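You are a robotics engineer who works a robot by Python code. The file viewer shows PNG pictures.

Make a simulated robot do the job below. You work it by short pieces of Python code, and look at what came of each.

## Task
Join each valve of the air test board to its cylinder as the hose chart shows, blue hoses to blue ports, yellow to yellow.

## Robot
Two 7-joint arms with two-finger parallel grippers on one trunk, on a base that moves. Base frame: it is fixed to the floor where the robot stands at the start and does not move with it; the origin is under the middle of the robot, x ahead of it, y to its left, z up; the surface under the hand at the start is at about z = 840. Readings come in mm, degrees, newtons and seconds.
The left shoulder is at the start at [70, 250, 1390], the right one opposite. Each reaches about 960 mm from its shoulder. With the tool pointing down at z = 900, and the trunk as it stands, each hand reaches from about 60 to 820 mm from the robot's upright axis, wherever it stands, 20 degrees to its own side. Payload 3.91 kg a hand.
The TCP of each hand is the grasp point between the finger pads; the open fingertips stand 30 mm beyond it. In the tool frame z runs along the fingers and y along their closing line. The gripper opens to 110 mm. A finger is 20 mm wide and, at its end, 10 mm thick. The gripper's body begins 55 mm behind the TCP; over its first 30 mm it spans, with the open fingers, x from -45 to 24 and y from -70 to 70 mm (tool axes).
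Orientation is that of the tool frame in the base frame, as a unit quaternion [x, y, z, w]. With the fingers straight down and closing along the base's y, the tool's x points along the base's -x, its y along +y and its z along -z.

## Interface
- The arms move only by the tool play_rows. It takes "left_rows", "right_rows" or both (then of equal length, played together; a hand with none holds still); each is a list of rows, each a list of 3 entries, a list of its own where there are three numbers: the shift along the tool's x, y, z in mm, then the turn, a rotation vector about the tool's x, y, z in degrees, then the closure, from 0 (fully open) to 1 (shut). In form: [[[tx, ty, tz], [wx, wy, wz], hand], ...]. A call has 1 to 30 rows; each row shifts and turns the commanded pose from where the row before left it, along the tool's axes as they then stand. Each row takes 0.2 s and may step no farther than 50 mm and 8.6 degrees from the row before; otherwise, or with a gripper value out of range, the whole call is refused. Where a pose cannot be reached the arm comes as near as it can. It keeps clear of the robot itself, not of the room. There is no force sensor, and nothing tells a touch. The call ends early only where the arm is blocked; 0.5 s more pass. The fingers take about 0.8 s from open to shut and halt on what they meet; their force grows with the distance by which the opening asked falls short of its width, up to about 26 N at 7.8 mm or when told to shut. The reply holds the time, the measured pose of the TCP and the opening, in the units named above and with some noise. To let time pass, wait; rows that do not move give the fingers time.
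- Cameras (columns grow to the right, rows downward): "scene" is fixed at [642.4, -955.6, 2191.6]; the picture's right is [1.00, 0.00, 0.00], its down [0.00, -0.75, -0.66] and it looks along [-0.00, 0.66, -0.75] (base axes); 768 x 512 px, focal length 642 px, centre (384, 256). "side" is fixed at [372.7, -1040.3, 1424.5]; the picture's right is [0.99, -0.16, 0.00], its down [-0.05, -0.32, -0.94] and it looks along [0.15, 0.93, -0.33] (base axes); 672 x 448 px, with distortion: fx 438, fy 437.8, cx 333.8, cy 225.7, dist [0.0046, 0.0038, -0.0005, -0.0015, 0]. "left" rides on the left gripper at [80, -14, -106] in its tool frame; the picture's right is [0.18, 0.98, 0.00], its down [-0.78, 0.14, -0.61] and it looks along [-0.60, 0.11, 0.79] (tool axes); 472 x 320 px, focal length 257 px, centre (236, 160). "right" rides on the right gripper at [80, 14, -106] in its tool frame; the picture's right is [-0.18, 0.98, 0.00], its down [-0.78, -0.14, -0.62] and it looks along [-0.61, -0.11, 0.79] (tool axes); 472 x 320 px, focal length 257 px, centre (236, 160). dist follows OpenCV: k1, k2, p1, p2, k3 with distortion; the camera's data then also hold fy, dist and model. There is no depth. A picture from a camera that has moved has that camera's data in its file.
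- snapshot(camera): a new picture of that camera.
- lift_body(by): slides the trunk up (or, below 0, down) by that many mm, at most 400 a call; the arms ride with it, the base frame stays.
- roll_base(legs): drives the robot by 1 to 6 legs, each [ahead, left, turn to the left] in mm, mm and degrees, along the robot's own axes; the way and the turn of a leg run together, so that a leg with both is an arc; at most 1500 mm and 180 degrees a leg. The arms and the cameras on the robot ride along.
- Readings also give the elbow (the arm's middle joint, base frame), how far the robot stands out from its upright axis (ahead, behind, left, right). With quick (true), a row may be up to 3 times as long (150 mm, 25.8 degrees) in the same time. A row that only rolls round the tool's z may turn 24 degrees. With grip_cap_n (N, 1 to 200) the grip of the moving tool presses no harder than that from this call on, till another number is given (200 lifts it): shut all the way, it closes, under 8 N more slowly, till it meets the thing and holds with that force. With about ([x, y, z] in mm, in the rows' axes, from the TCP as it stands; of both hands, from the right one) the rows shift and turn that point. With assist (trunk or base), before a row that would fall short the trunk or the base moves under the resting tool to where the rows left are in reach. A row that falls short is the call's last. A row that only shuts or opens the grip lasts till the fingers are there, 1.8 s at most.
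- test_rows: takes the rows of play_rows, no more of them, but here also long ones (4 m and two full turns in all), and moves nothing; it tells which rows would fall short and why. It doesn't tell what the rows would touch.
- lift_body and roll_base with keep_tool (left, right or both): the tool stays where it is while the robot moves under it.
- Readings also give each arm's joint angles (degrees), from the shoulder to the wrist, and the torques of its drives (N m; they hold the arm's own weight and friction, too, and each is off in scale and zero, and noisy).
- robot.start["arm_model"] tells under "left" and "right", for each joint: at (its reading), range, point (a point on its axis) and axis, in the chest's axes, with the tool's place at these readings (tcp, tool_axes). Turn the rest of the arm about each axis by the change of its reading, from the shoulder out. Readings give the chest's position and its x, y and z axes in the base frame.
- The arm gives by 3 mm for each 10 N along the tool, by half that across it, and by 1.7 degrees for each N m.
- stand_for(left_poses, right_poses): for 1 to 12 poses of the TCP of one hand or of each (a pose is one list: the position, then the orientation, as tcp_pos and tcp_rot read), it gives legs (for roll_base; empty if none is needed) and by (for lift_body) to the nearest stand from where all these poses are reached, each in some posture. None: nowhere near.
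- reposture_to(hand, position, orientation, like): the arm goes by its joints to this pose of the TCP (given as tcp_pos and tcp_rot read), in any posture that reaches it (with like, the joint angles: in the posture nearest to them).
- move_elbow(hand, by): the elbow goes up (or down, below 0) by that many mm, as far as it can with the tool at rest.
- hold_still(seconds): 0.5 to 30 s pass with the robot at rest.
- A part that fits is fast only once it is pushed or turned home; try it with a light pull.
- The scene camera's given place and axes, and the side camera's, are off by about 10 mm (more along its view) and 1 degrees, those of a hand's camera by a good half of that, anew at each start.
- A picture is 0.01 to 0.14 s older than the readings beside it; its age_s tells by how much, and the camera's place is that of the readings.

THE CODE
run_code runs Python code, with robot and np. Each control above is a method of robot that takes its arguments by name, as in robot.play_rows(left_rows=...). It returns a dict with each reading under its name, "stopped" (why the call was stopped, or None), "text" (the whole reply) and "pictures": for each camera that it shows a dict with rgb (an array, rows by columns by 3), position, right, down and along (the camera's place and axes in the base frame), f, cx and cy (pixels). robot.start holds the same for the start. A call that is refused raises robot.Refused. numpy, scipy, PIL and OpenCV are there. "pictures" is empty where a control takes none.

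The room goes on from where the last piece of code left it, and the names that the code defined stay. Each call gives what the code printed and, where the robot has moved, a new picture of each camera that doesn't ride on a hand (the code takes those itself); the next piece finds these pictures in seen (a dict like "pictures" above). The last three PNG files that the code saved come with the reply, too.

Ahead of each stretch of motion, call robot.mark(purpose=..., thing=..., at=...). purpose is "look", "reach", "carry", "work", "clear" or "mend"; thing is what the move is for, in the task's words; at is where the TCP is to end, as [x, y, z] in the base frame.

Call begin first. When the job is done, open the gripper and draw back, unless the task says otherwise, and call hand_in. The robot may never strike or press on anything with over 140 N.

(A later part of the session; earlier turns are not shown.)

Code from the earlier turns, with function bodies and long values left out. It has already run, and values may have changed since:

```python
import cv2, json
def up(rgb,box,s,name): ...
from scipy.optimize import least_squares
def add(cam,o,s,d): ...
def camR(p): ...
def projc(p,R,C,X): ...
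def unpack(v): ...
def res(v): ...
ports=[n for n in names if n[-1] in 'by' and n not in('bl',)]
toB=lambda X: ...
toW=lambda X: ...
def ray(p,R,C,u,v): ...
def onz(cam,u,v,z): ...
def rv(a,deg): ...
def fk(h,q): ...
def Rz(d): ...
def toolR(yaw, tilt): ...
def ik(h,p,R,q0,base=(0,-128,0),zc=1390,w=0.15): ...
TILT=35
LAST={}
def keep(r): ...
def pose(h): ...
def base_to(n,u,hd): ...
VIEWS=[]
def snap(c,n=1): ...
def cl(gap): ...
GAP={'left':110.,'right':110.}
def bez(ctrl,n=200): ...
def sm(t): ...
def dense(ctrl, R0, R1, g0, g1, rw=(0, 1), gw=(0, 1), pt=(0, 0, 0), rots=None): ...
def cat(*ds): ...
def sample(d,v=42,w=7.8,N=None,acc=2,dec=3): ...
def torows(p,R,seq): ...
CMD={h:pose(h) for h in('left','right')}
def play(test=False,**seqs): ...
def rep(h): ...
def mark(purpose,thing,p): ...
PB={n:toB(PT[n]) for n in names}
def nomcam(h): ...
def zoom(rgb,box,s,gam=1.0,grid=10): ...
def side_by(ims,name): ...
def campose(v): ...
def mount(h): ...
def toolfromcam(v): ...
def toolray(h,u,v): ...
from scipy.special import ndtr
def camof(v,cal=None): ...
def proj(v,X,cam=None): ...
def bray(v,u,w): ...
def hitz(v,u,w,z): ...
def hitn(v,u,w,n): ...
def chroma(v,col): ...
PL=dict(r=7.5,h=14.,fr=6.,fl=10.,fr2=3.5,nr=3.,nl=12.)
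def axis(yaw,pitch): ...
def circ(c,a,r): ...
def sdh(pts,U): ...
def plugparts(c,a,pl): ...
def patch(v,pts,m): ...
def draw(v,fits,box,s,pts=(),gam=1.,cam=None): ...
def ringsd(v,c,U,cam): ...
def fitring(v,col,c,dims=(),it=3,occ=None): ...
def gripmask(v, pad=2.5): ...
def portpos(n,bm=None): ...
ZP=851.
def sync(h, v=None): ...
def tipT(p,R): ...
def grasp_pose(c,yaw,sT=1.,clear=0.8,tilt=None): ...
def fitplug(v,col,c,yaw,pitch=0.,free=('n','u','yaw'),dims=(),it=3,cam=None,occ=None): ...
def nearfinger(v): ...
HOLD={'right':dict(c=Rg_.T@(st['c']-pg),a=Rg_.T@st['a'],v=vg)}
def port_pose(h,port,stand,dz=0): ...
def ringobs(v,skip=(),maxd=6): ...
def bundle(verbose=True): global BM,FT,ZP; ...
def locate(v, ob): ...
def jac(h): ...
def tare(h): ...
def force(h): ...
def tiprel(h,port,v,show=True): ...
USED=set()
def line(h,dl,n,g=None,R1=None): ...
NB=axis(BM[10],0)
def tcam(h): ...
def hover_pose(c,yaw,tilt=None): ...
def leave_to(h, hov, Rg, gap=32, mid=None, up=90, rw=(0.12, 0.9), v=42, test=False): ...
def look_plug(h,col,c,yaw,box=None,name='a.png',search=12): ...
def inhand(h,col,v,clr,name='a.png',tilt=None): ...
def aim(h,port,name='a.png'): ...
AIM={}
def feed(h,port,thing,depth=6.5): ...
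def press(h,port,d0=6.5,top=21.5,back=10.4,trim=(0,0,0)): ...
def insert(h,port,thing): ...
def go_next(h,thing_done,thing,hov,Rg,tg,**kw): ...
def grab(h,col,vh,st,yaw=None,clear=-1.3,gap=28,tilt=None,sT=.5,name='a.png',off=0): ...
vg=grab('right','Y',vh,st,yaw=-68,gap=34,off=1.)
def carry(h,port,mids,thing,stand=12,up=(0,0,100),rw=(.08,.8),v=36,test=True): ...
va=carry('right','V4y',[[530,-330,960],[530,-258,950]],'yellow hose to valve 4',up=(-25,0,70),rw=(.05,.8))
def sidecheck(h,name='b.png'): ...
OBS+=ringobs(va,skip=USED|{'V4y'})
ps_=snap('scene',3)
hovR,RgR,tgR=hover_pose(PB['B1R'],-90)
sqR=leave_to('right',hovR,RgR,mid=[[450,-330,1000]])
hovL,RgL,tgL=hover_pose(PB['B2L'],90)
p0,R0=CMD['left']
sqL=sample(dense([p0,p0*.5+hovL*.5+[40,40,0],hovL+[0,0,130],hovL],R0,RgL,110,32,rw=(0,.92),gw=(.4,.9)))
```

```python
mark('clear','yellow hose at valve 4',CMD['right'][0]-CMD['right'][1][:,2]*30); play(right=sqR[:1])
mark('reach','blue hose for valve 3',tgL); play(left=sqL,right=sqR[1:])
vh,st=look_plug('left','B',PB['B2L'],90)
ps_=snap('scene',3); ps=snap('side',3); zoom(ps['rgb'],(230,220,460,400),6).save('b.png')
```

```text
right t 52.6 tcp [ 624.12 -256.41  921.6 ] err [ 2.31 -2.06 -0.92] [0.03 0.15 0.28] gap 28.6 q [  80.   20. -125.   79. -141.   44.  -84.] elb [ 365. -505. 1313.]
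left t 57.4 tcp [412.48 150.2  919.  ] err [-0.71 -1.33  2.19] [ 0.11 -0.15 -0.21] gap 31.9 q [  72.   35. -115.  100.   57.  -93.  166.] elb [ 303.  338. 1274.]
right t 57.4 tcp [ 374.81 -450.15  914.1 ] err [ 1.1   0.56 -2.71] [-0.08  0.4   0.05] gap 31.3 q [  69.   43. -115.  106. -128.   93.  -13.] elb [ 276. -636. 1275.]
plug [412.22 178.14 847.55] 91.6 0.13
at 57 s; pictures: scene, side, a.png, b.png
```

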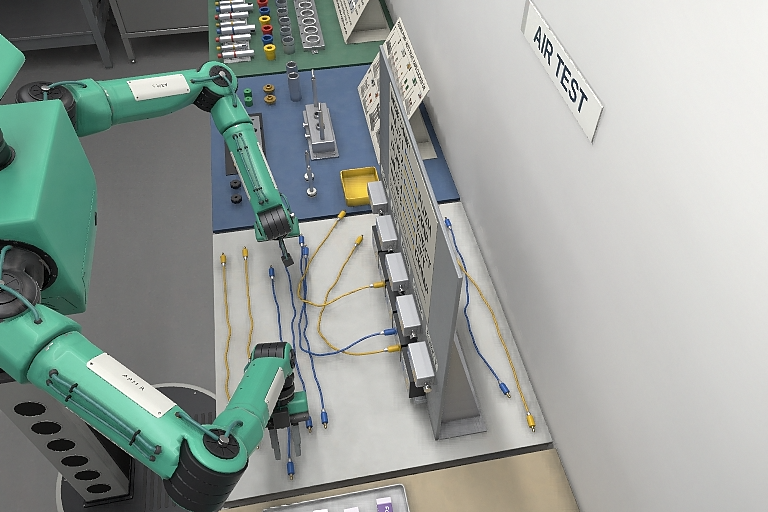

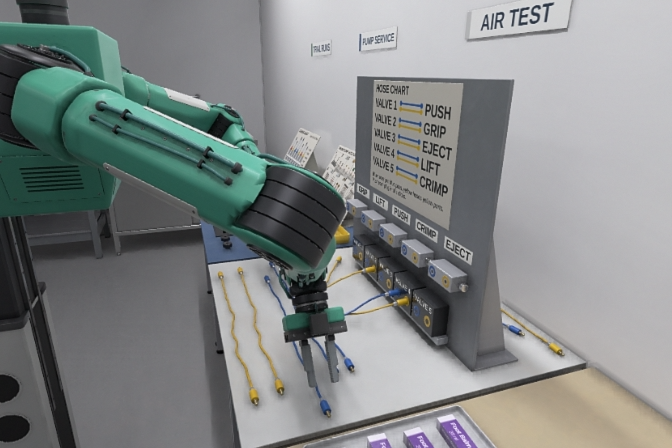

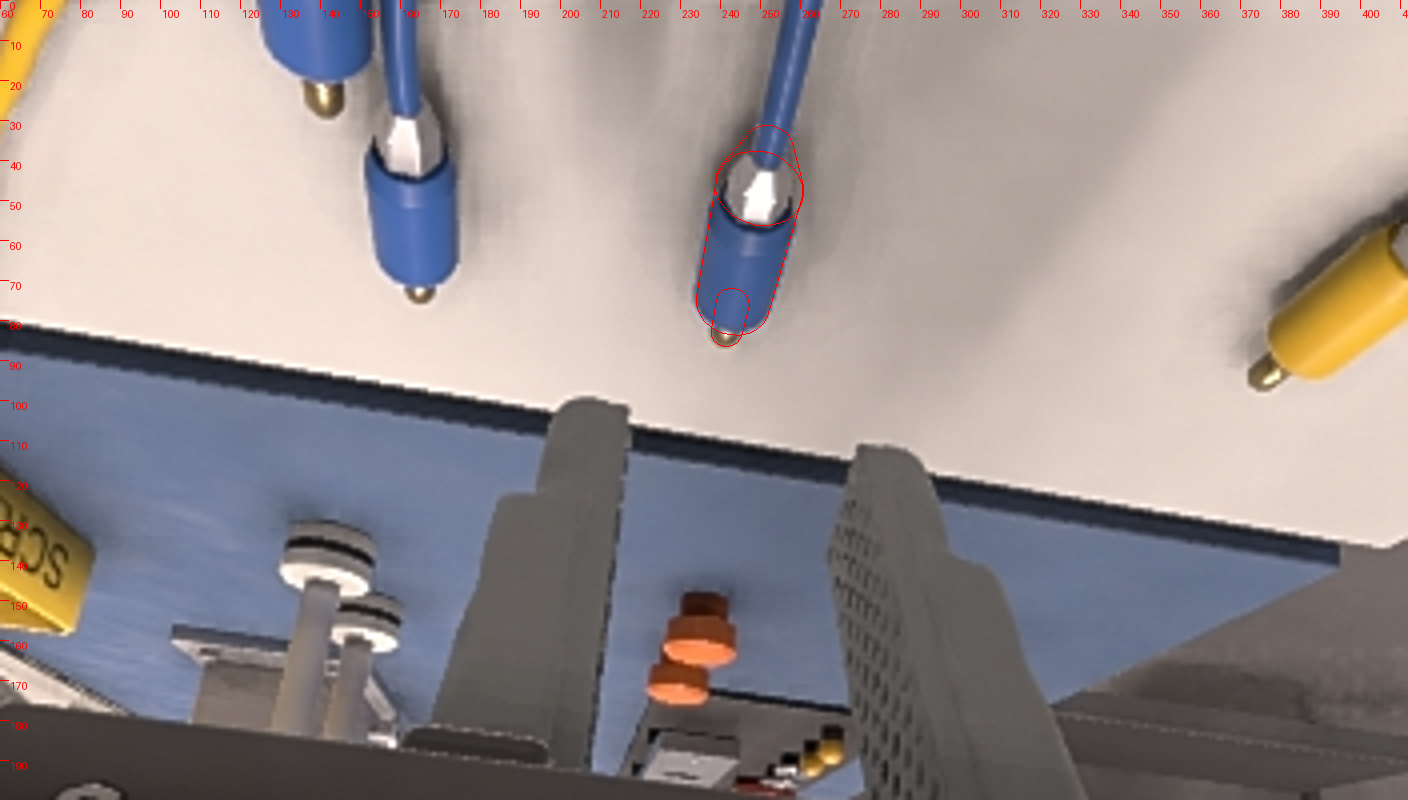

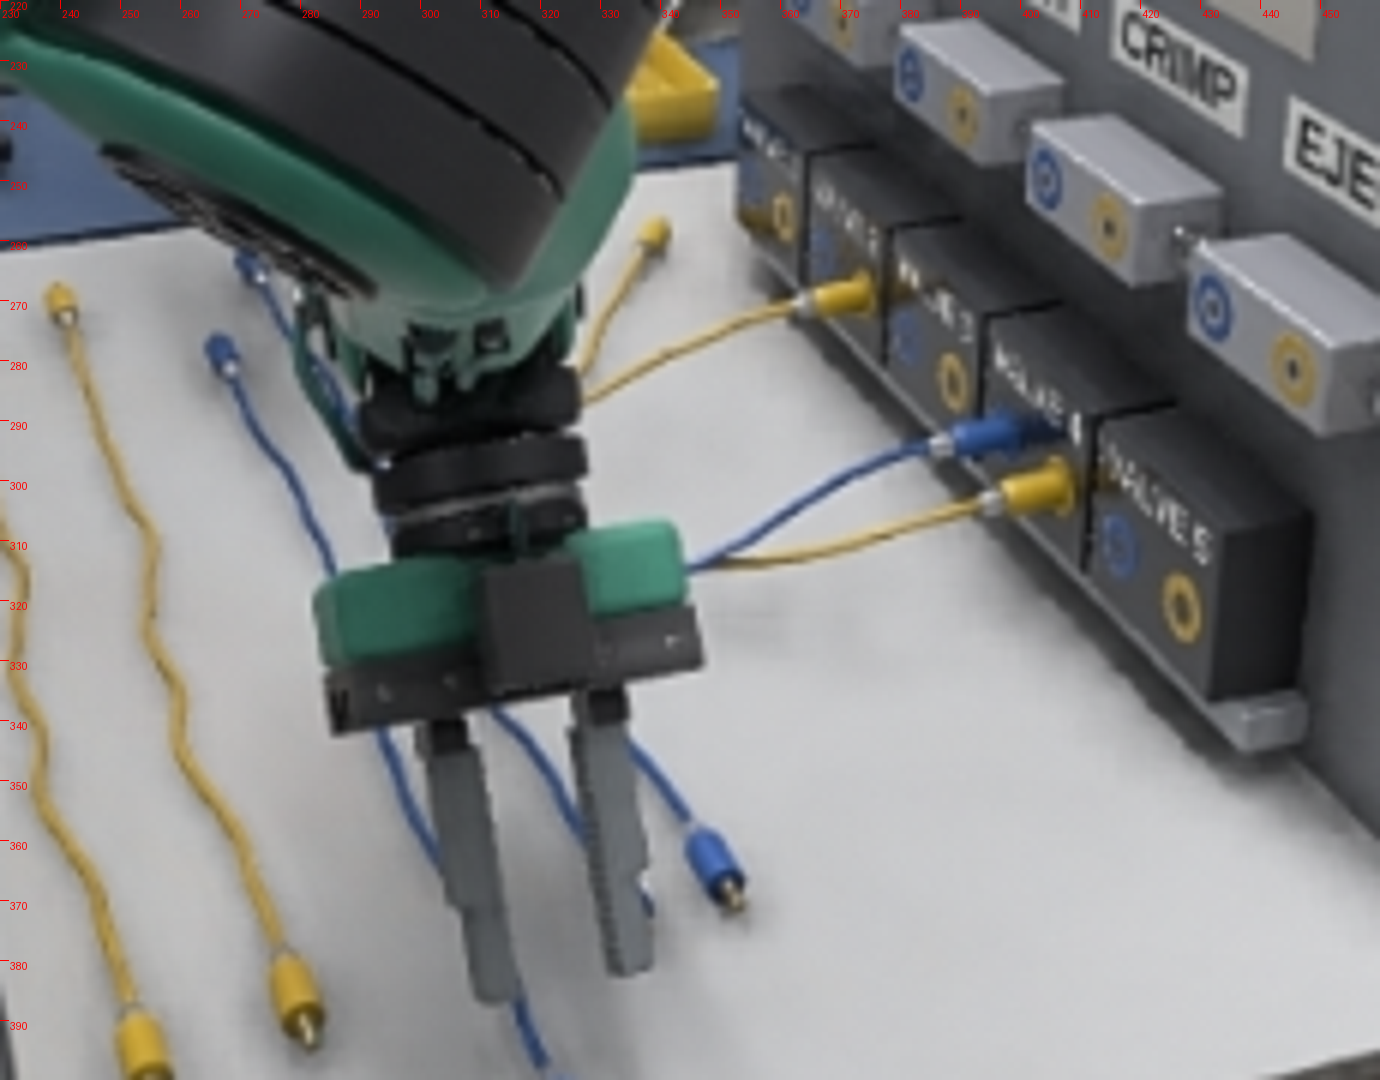

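```python
for n in ['B2L','B3L','Y2L']:
    s_=fitplug(vh,n[0],PB[n]+[0,3,0],90,it=4); print(n,s_['c']-PB[n],s_['yaw'],s_['rms'])
    if s_['rms']<.2: OBS.append((vh['id'],n,s_['uv'],.5))
side_by([zoom(vh['rgb'],(190,90,230,150),14),zoom(vh['rgb'],(260,100,300,160),14)],'a.png')
bundle(1)
```

```text
B2L [-0.97  2.4   0.  ] 91.63523992001025 0.12670542248390443
B3L [-1.89  2.99  0.  ] 84.73150897244426 0.11665294102687684
Y2L [-0.29  2.53  0.  ] 93.6331302380163 0.14357663768342993
 view 0 left 24 rms 0.09 [ 0.67 -0.19  1.05 -0.02  0.    0.07]
 view 1 right 27 rms 0.08 [-0.61  0.13  0.11 -0.02 -0.05 -0.04]
 view 2 scene 18 rms 0.14 
 view 3 side 37 rms 0.32 
 view 4 left 26 rms 0.08 [ 0.24 -0.25 -0.62  0.02  0.03 -0.05]
 view 5 right 26 rms 0.07 [-0.13  0.19 -0.56  0.02  0.04  0.01]
 view 6 right 4 rms 0.19 [ 0.05 -0.31 -2.94  0.02 -0.04  0.03]
 view 9 right 1 rms 0.05 [ 0.49 -0.01  0.01  0.    0.01  0.  ]
 view 13 right 6 rms 0.08 [-0.5  -0.65 -0.68  0.02 -0.03 -0.04]
 view 31 right 4 rms 0.05 [-0.22  0.09 -0.04  0.   -0.    0.06]
 view 38 right 3 rms 0.02 [ 0.47 -0.14 -0.18  0.01  0.04  0.02]
 view 45 left 3 rms 0.26 [-0.51 -0.34 -2.19  0.03 -0.02  0.02]
scene [ 7.13  4.48 -4.9  -0.12  0.5   0.43] [4.6  3.75 2.31 0.12 0.15 0.13]
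side [-0.31  4.53 -8.82  0.09 -0.41 -0.59] [1.76 1.41 1.5  0.06 0.09 0.08]
left [-4.22  3.81  4.32 -0.02 -0.16  0.17] [0.34 0.53 0.6  0.11 0.1  0.08]
right [ 3.23  4.    3.4   0.2  -0.42  0.24] [0.26 0.51 0.55 0.1  0.08 0.06]
BM [ 659.04   88.39   98.12   48.05  898.59  659.25  158.51  128.2    52.15 1023.34   -0.3 ] 
   [0.57 0.61 0.14 0.1  0.72 0.58 0.63 0.17 0.22 0.72 0.08] ZP 847.6187956907502 0.7399279003861009 [ 9.56 29.25]
at 57 s; pictures: a.png
```

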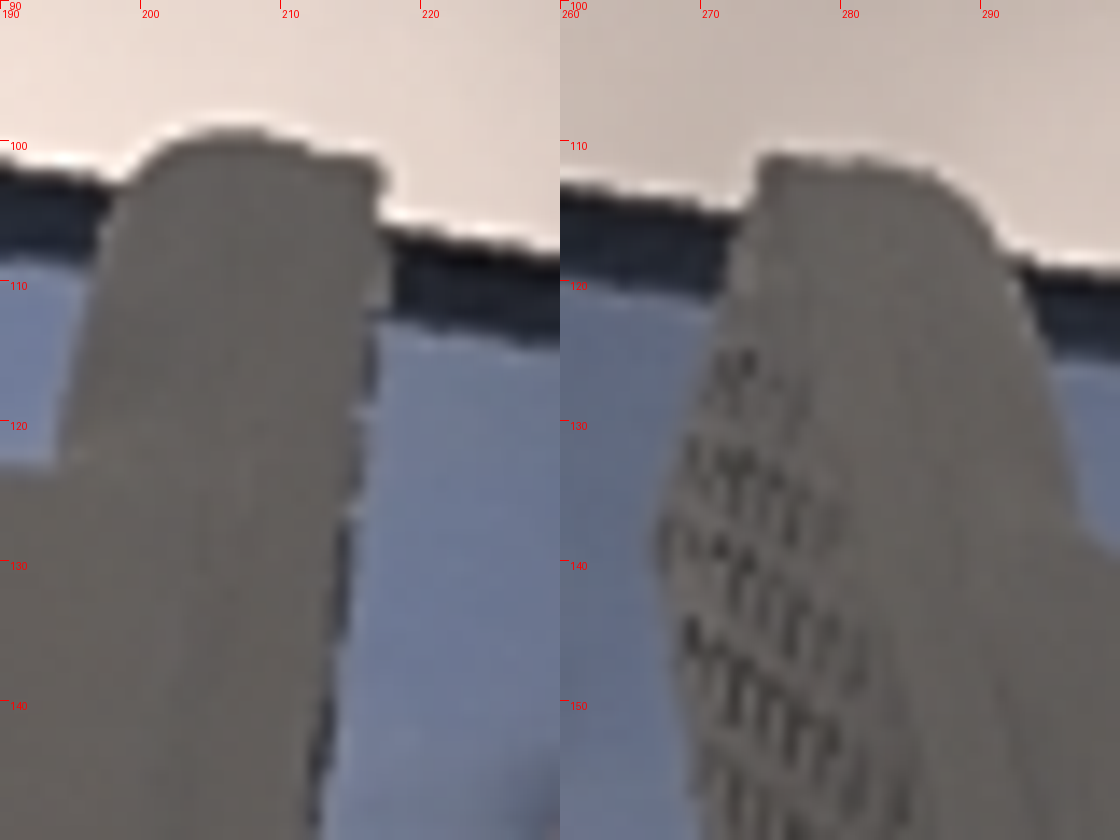

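```python
st=fitplug(vh,'B',st['c'],st['yaw'],it=4); print(st['c'],st['yaw'])
vg=grab('left','B',vh,st)
```

```text
[412.16 178.21 847.55] 91.63088403895392
left t 59.1 tcp [414.28 158.72 869.6 ] err [ 0.98 -1.58 -0.18] [-0.17 -0.02 -0.01] gap 13.4 q [  67.   34. -116.   92.   55.  -88.  166.] elb [ 302.  325. 1249.]
force [ 2.26  2.56 -7.04] [-2.18 -0.15 -1.44 -2.07 -0.39  0.54  0.07] corner over table -1.13
in hand [-1.99  0.66 29.62] yaw off -1.0 rms 0.16
at 59 s; pictures: scene, side, a.png
```

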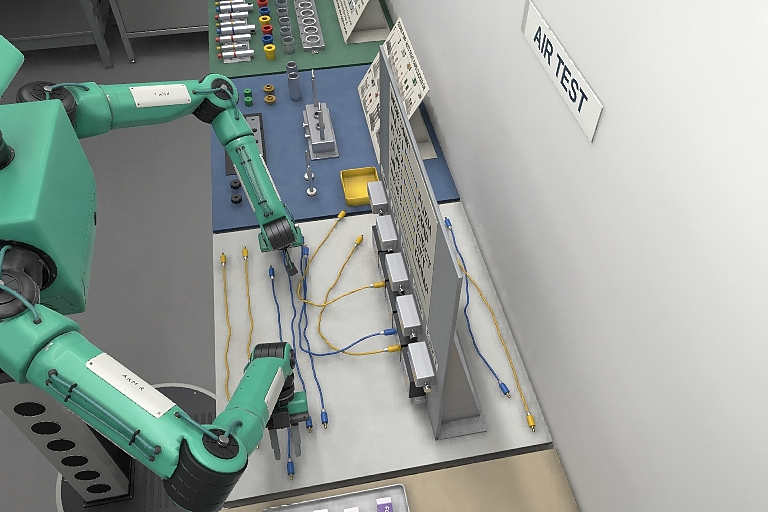

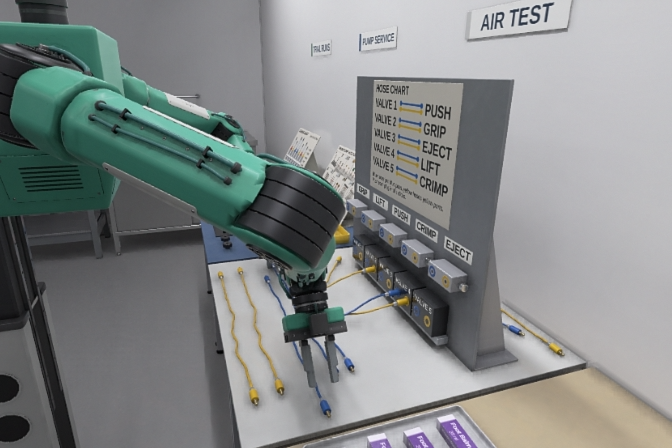

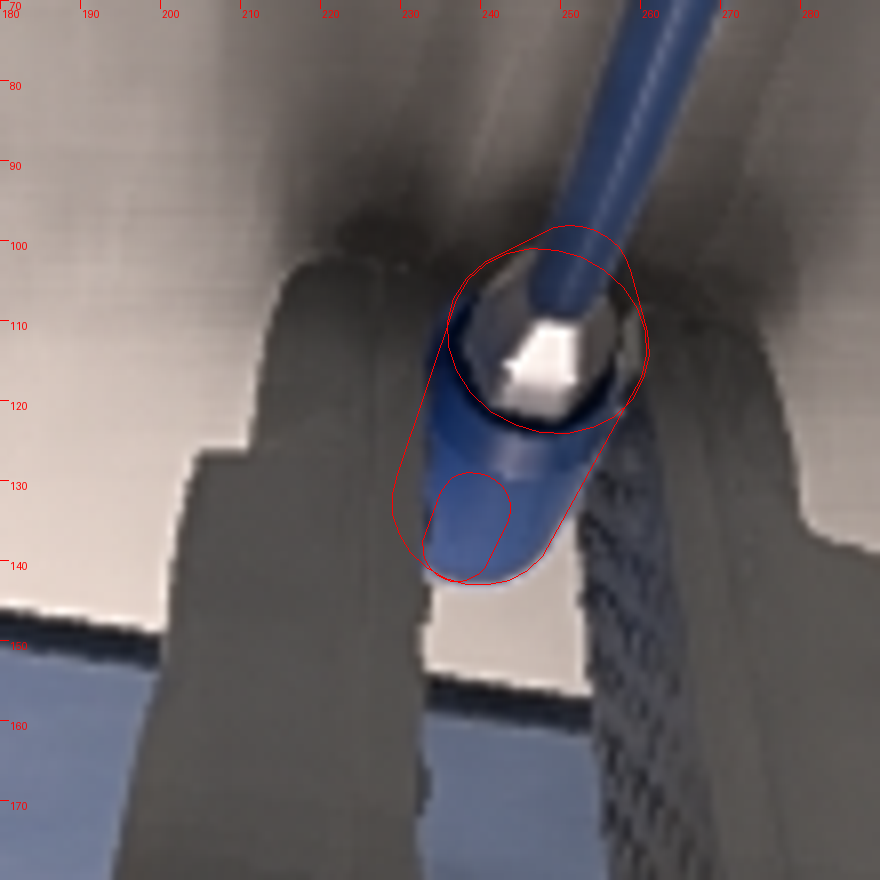

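```python
def ringobs(v,skip=(),maxd=6):
    occ0=gripmask(v,2.); H,W=occ0.shape; out=[]; R,C=camof(v)
    m=np.zeros((H,W),np.uint8)
    for n in USED:
        c=portpos(n)
        if (c-NB*75-C)@R[:,2]<25: continue
        X=np.r_[circ(c,NB,8.8),circ(c-NB*32,NB,8.8),circ(c-NB*60,NB,7)]
        q=proj(v,X)
        if np.abs(q).max()<3000: cv2.fillConvexPoly(m,cv2.convexHull(np.round(q-.5).astype(np.int32)),1)
    occ=occ0|(m>0)
    for n in ports:
        if n in skip and n not in USED: continue
        c=portpos(n)
        if (c-C)@R[:,2]<60: continue
        b=proj(v,circ(c,np.array([1.,0,0]),12.6)); ins=(b[:,0]>1)&(b[:,0]<W-1)&(b[:,1]>1)&(b[:,1]<H-1)
        if ins.mean()<.8: continue
        bi=b[ins].astype(int); vis=(~occ[bi[:,1],bi[:,0]]).sum()/len(b)
        if vis<(.5 if n in USED else .6): continue
        if n in USED: st=fitedge(v,n[-1],c,occ0)
        else: st=fitring(v,n[-1],c,occ=occ,it=4)
        if st is None or st['amp']<15 or st['rms']>.2 or np.linalg.norm(st['c']-c)>maxd: continue
        out.append((v['id'],n,st['uv'],0.15 if vis>.95 else .4))
    return out
def fitedge(v,col,c,occ0):
    # outer edge of a ring whose port already holds a plug
    cam=camof(v); ch=chroma(v,col); uz=np.array(c[1:],float)
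    for k,(m,sg) in enumerate([(5,1.8),(3,1.),(2.5,.8),(2.5,.8)]):
        cc=np.r_[c[0],uz]; b=proj(v,circ(cc,NB,12.6),cam); x,y=patch(v,b,m); U=np.c_[x,y]+.5; sd=sdh(b,U)
        pl=proj(v,np.r_[circ(cc,NB,7.2),circ(cc-NB*30,NB,7.2),circ(cc-NB*50,NB,6)],cam)
        ok=(np.abs(sd)<m)&(sdh(pl,U)<-(1.5 if k else 3))&~occ0[y,x]
        if ok.sum()<50 or (ok&(sd>0)).sum()<20: return None
        x,y,U=x[ok],y[ok],U[ok]; val=ch[y,x]
        def f_(p,ret=False):
            r,g=ringsd(v,np.r_[c[0],p],U,cam); A=np.c_[ndtr((12.6-r)/g/sg),np.ones(len(r))]; co=np.linalg.lstsq(A,val,rcond=None)[0]
            return co if ret else A@co-val
        s=least_squares(f_,uz,loss='soft_l1',f_scale=8,max_nfev=25); uz=s.x; co=f_(uz,True)
    cc=np.r_[c[0],uz]; return dict(c=cc,amp=co[0],rms=np.sqrt(np.mean(s.fun**2))/max(abs(co[0]),1e-6),uv=proj(v,cc,cam)[0])
va=carry('left','V3b',[[430,-10,1010],[480,-108,985]],'blue hose to valve 3')
sidecheck('left')
e,p,R,v=AIM['left']; ob=ringobs(va,skip={'V3b'}); cam=locate(va,ob)[2]
for o in ob: print(o[1],proj(va,portpos(o[1]),cam)[0]-o[2],o[3])
```

```text
18 rows: every row is in reach
left t 63.7 tcp [ 601.35 -109.89  920.7 ] err [-0.22 -2.36 -1.05] [-0.38  0.24  0.13] gap 13.3 q [  79.    9. -125.   76.   42.  -50.  101.] elb [ 378.  164. 1308.]
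tip-port [-12.87  -0.92  -1.22] axis [ 1. -0. -0.] rings 5 0.56 [ 0.09 -0.74 -1.84]
V1y [0.01 0.01] 0.15
V2b [-0.   -0.08] 0.15
V3y [0.   0.15] 0.15
V4b [ 0.08 -0.49] 0.4
V4y [-0.16 -0.14] 0.4
at 64 s; pictures: scene, side, a.png, b.png
```

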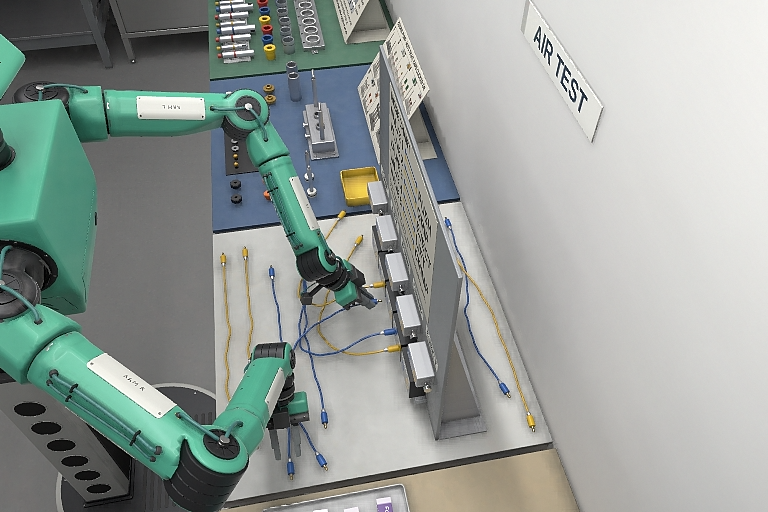

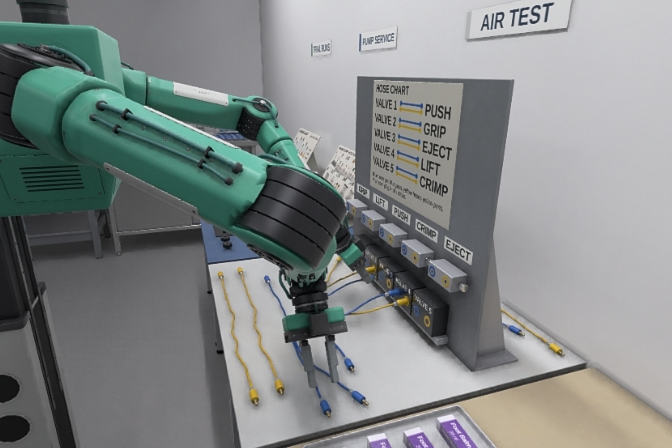

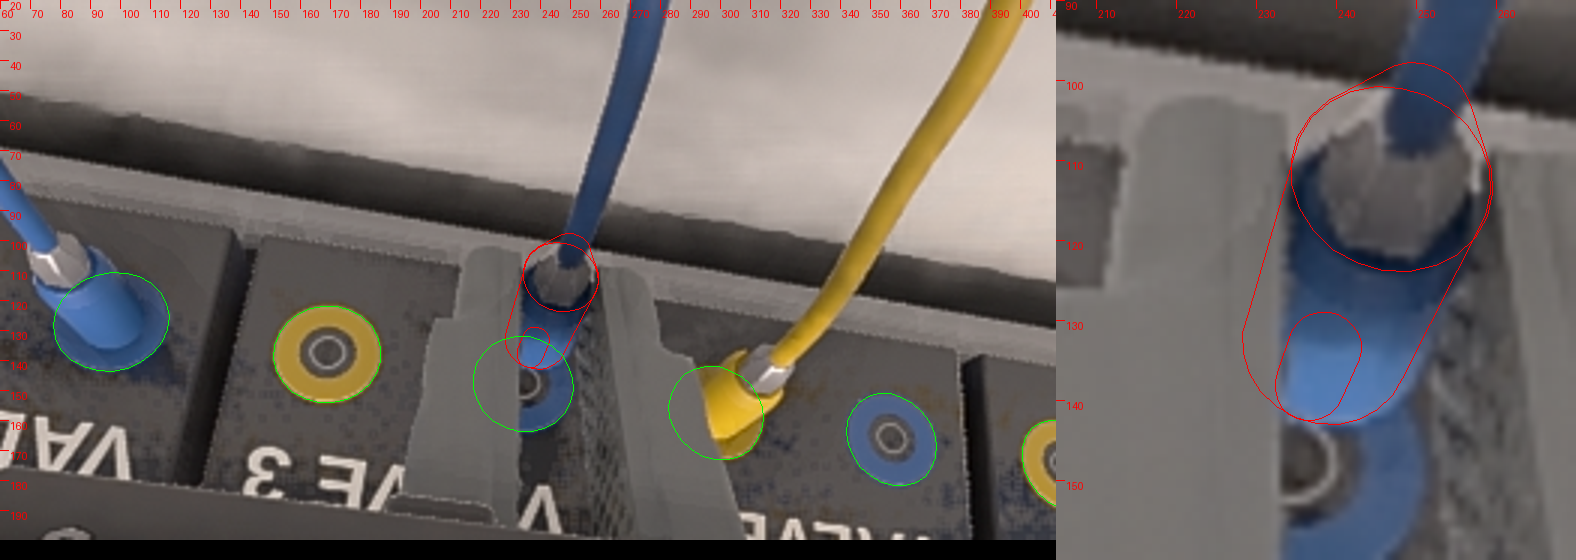

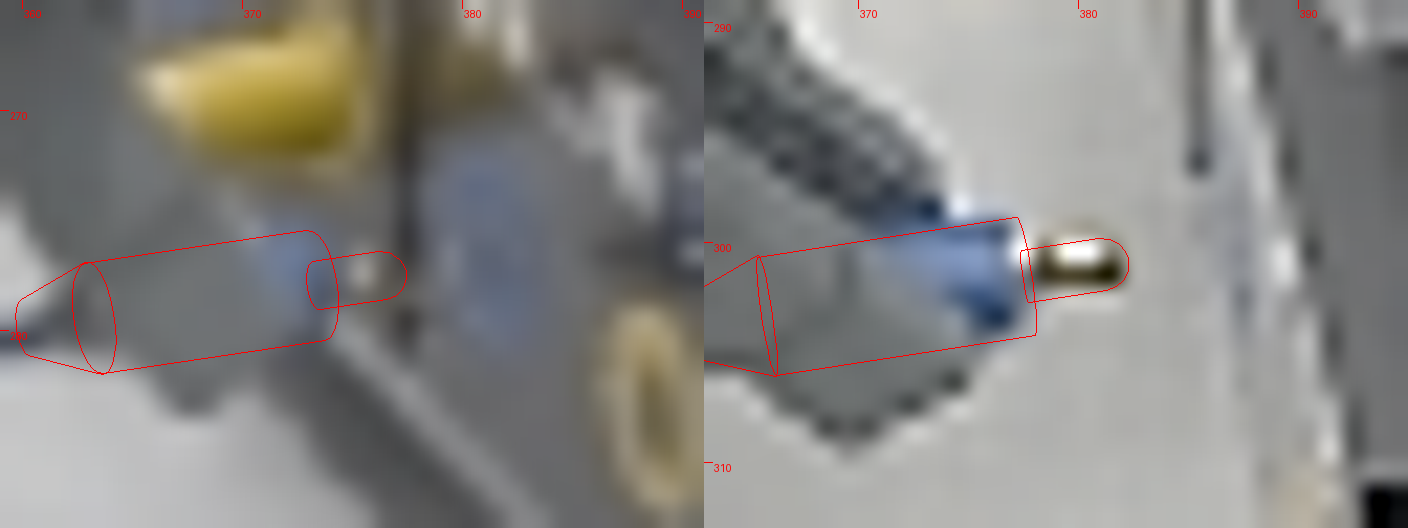

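```python
inhand('left','B',vg,-.85); e,p,R,v=AIM['left']; AIM['left']=(tiprel('left','V3b',va)[0],p,R,v)
OBS+=[o for o in ob if o[3]<.2]
insert('left','V3b','blue hose into valve 3')
ps_=snap('scene',3); zoom(ps_['rgb'],(210,190,420,490),4).save('b.png')
```

```text
in hand [-1.3   0.47 28.47] yaw off -1.1 rms 0.16
tip-port [-14.1   -0.92  -0.67] axis [ 1. -0. -0.] rings 5 0.56 [ 0.09 -0.74 -1.84]
left t 65.1 tcp [ 620.41 -108.08  922.5 ] err [-0.89 -0.44  1.3 ] [ 0.11 -0.28 -0.42] gap 13.3 q [  80.    8. -125.   72.   44.  -47.   98.] elb [ 377.  155. 1302.]
tip-port [ 4.89 -0.18  0.5 ] axis [ 1.   -0.01  0.  ] rings 4 0.67 [ 0.16 -0.49 -1.37]
force [ 6.32  2.05 -5.15]
left t 66.6 tcp [ 628.36 -108.55  922.  ] err [ 3.16 -0.89  0.8 ] [-0.    0.09 -0.35] gap 13.3 q [  79.    8. -124.   71.   45.  -47.   96.] elb [ 378.  156. 1304.]
tip-port [11.49 -0.27  0.64] axis [ 1.   -0.01 -0.  ] rings 5 0.67 [ 0.53 -0.52 -0.67]
force [-0.34  3.7   1.14]
HOME
at 67 s; pictures: scene, side, a.png, c.png, b.png
```

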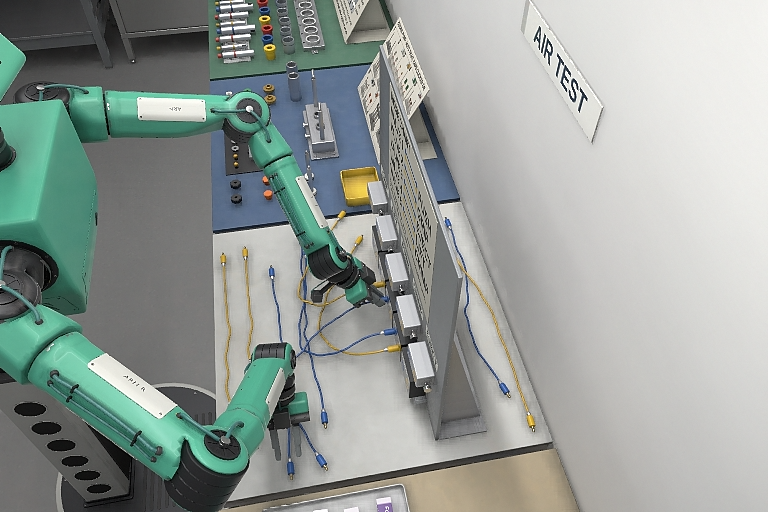

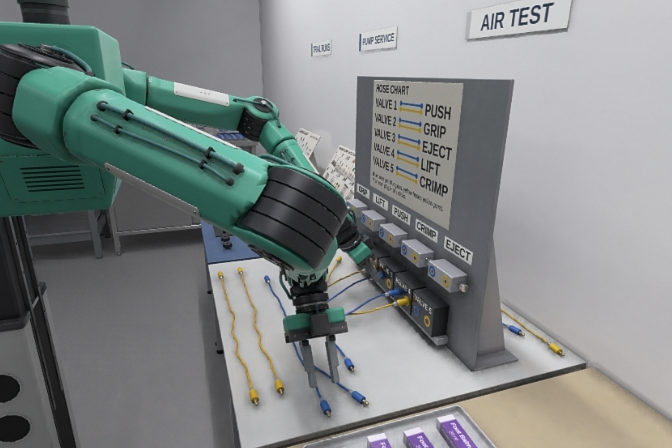

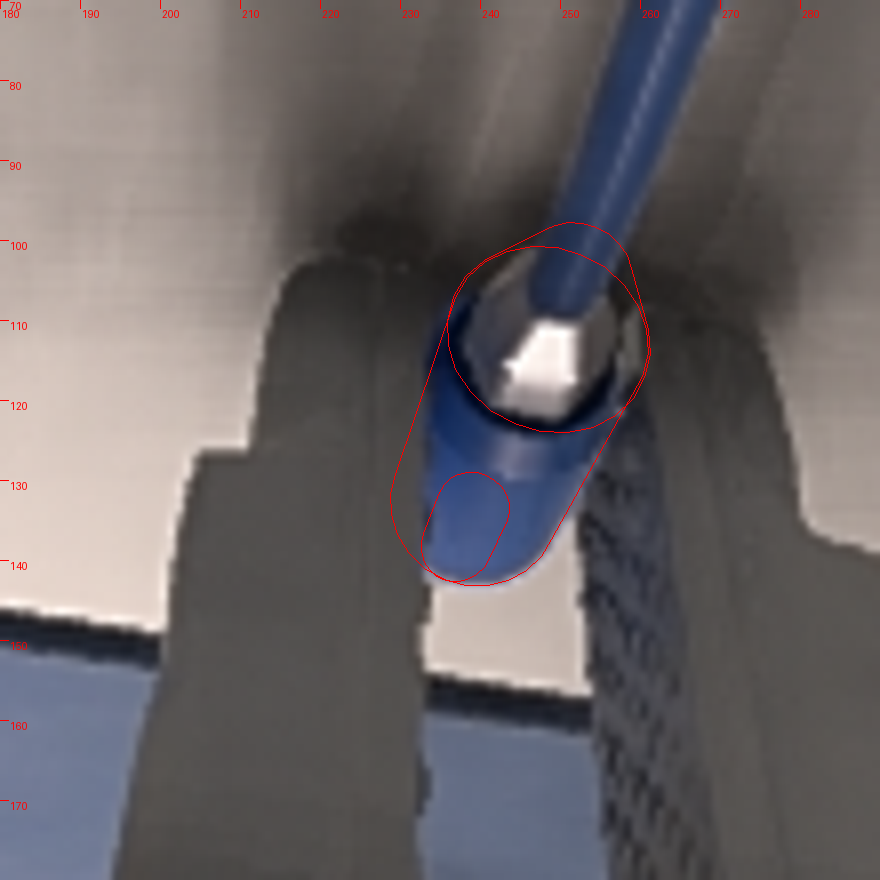

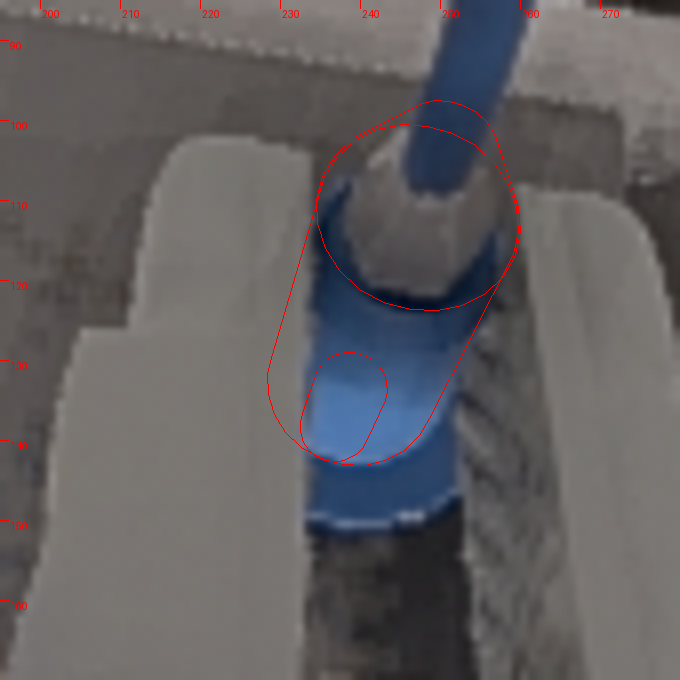

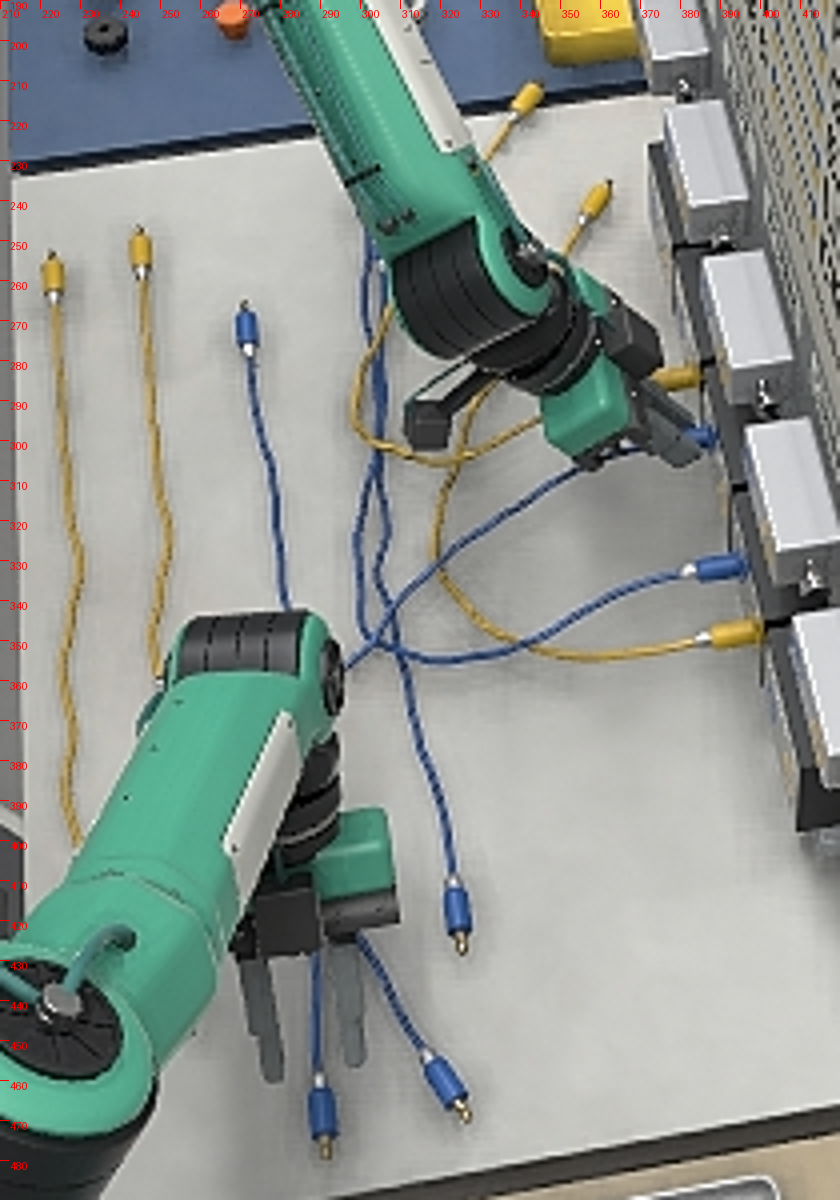

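```python
v45=VIEWS[45]; print('B4L tip',hitz(v45,141,26,ZP)); s3=fitplug(v45,'B',PB['B3L']+[-2,3,0],85,it=4); print(s3['c'],s3['yaw'])
hov,Rg,tg=hover_pose(s3['c']-[0,2,0],s3['yaw'])
go_next('left','blue hose at valve 3','blue hose for valve 1',hov,Rg,tg,gap=28,mid=[[480,30,1010]])
vhL,stL=look_plug('left','B',s3['c'],s3['yaw'],name='b.png',search=3)
vh,st=look_plug('right','B',PB['B1R'],-90)
ps=snap('side',3); zoom(ps['rgb'],(230,240,460,420),6).save('c.png')
```

```text
B4L tip [478.9  162.68 847.62]
[468.24 181.46 847.55] 84.80781960191548
16 rows: every row is in reach
left t 67.3 tcp [ 627.11 -105.47  922.8 ] err [1.91 2.19 1.6 ] [0.   0.06 0.02] gap 28.3 q [  79.    8. -124.   71.   45.  -47.   96.] elb [ 376.  157. 1306.]
left t 71.5 tcp [466.27 157.1  918.9 ] err [0.22 1.75 2.02] [ 0.08 -0.16 -0.13] gap 28.3 q [  76.   32. -118.   92.   58.  -87.  158.] elb [ 324.  317. 1294.]
plug [468.93 180.72 847.62] 86.2 0.11
plug [ 373.46 -476.42  847.62] -90.4 0.1
at 72 s; pictures: scene, side, b.png, a.png, c.png
```

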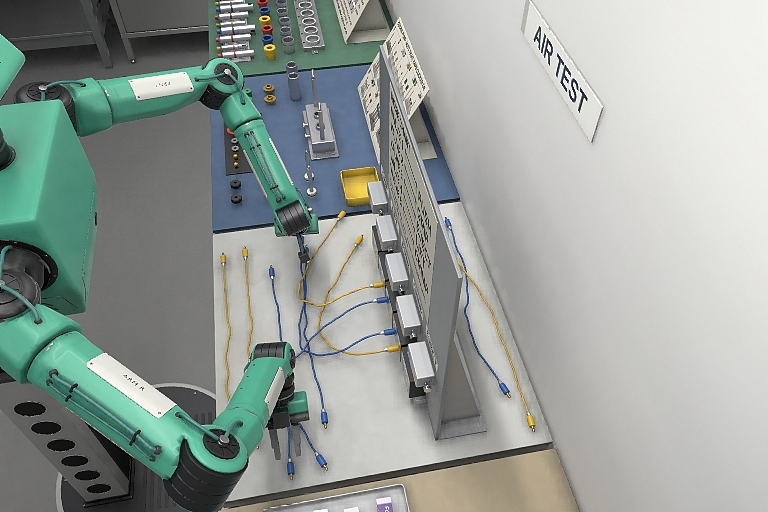

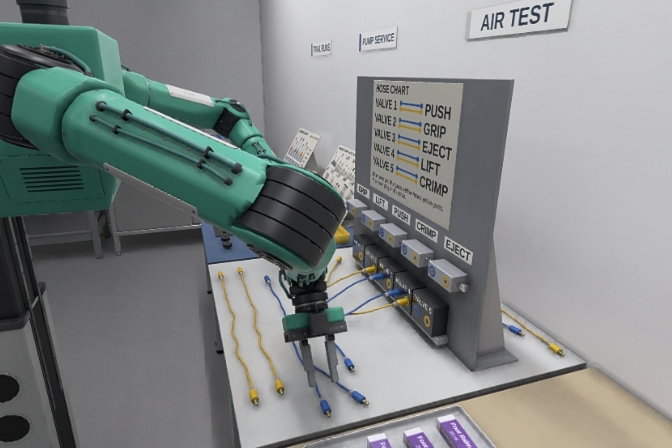

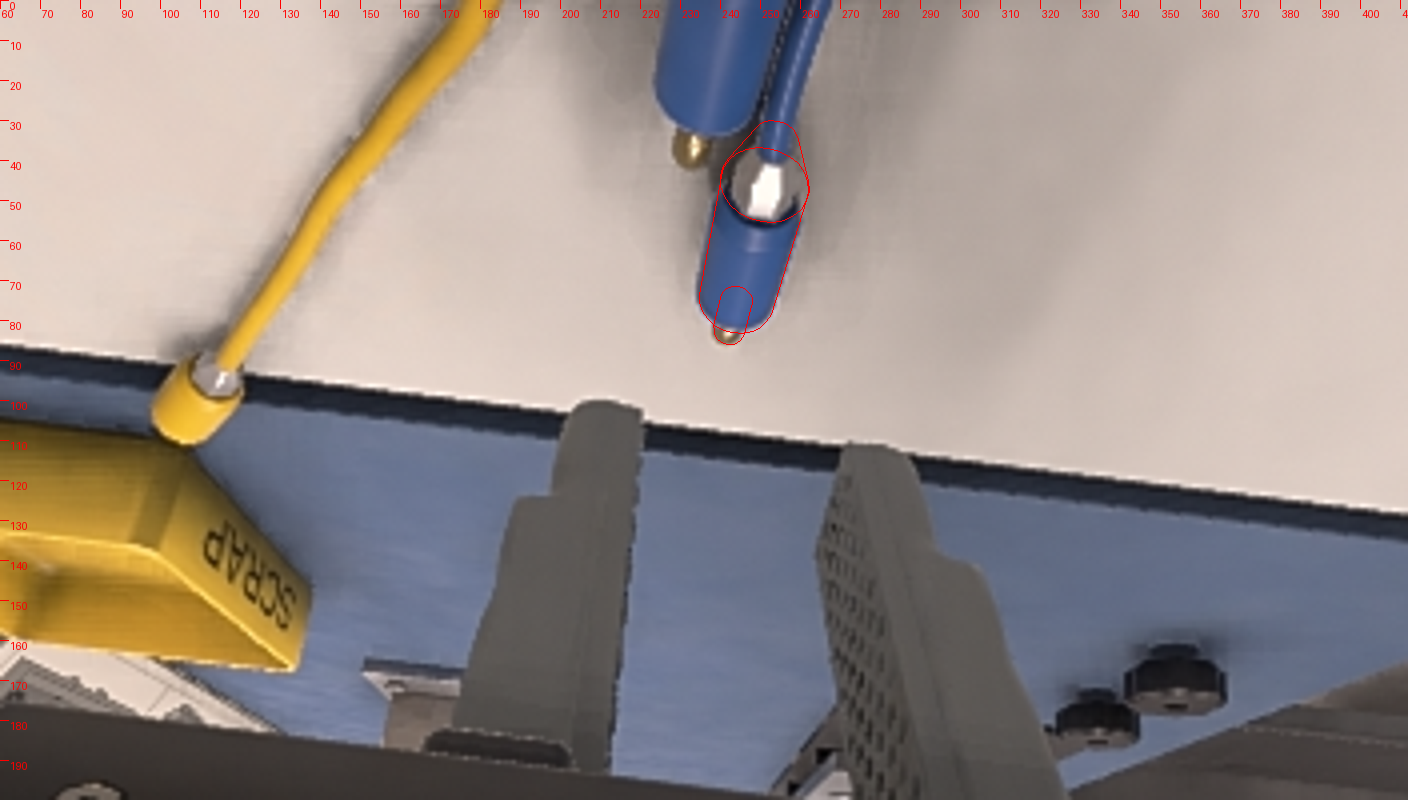

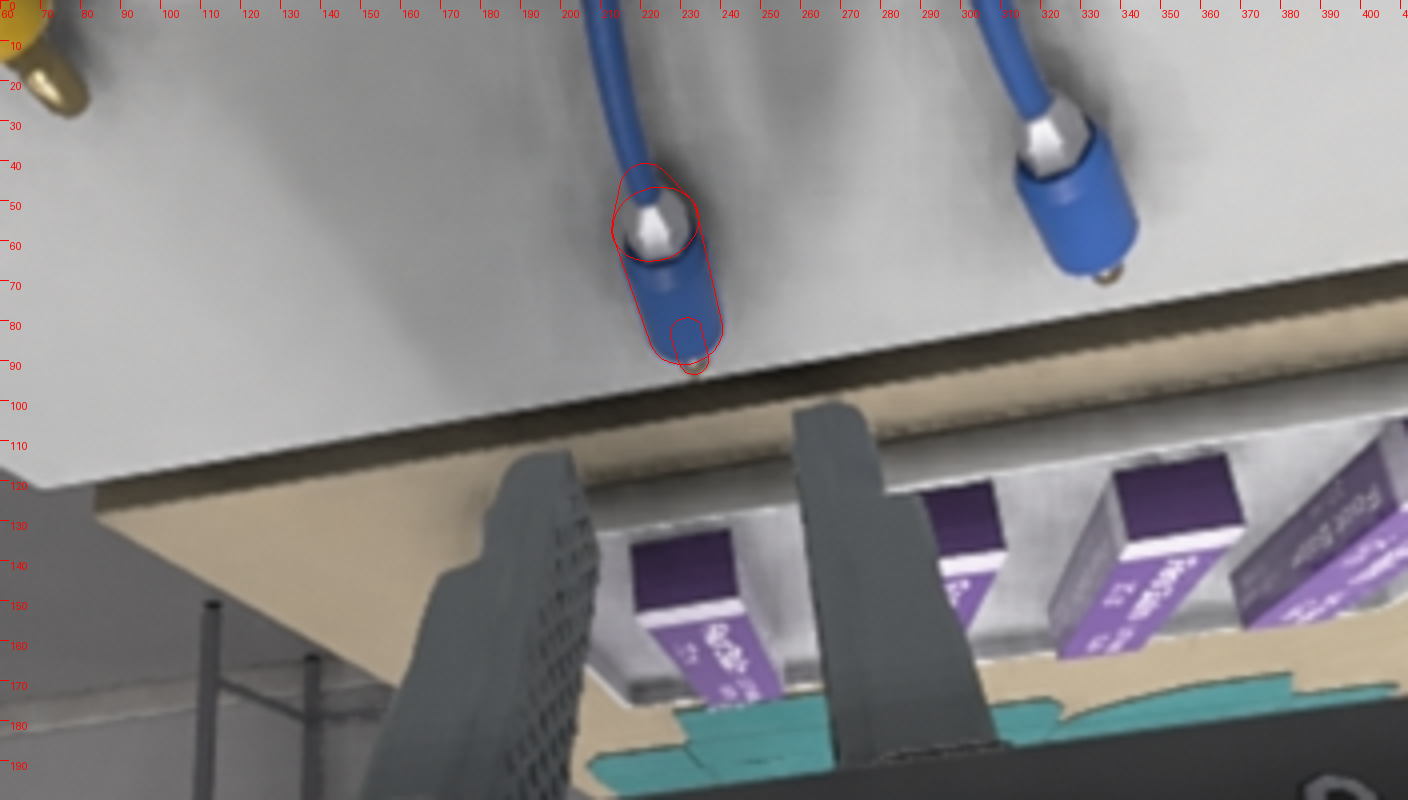

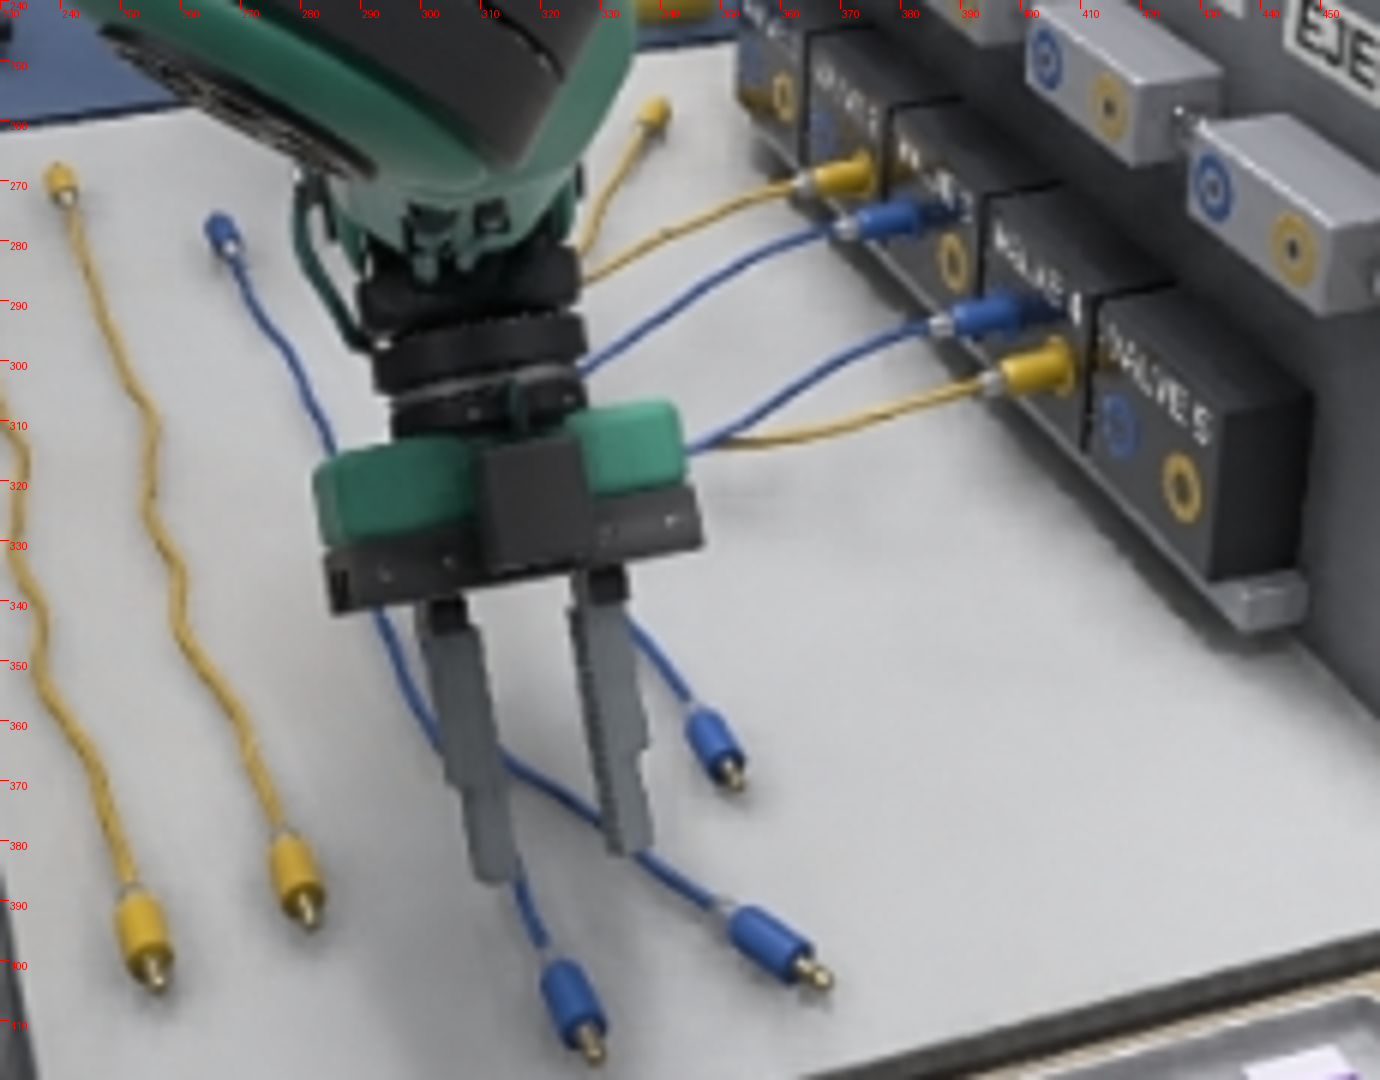

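```python
def grab(h,col,vh,st,yaw=None,clear=-1.5,gap=28,tilt=None,sT=.5,name='a.png',off=0):
    tilt=tilt or TILT; yaw=st['yaw'] if yaw is None else yaw
    sync(h,vh); pc,_=toolfromcam(vh); p0,R0=CMD[h]
    c=st['c']+np.r_[(p0-pc)[:2],0]+axis(yaw+90,0)*off
    tg,Rg=grasp_pose(c,yaw,sT=sT,clear=clear,tilt=tilt); tare(h)
    sq=sample(dense([p0,np.r_[tg[:2],p0[2]-12],tg+[0,0,15],tg],R0,Rg,GAP[h],gap,rw=(0,.5)),v=22,acc=1,dec=3)
    play(**{h:sq+[(tg,Rg,gap),(tg,Rg,0)]})
    F,dt=force(h); v=snap(h,3); p,R=toolfromcam(v)
    zc=((p+R@[10,0,30])[2]+(pose(h)[0]+pose(h)[1]@[10,0,30])[2]+clear+ZP-7+.5)/3-(ZP-7)
    print('force',F,dt,'corner over table',round(zc,2))
    return inhand(h,col,v,-.7 if F[2]<-3 else float(np.clip(zc+.7,-.6,4)),name,tilt)
vhR,stR=vh,st
vg=grab('left','B',vhL,stL,gap=25,sT=2.,name='b.png')
if 12.5<LAST['left_finger_gap']<14.2 and abs(HOLD['left']['c'][2]-28)<3:
    va=carry('left','V1b',[[490,120,970]],'blue hose to valve 1',up=(0,0,90),rw=(.05,.8)); sidecheck('left','c.png')
```

```text
left t 73.2 tcp [470.16 162.07 870.9 ] err [ 2.23 -3.48  1.32] [0.05 0.03 0.28] gap 13.6 q [  71.   30. -119.   85.   57.  -83.  158.] elb [ 322.  304. 1262.]
force [ 0.23 -0.83 -6.88] [-2.65  1.3  -1.05  0.98  0.32  0.97  0.08] corner over table -0.36
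in hand [-1.    0.44 28.46] yaw off -0.6 rms 0.22
15 rows: every row is in reach
left t 76.7 tcp [604.28  88.98 921.8 ] err [0.23 0.29 0.47] [ 0.09 -0.06  0.05] gap 13.4 q [  79.   32. -123.   86.   34.  -41.   93.] elb [ 327.  321. 1318.]
tip-port [-13.17   0.01  -0.7 ] axis [ 1. -0.  0.] rings 3 0.54 [ 0.62 -0.93 -2.1 ]
at 77 s; pictures: scene, side, b.png, a.png, c.png
```

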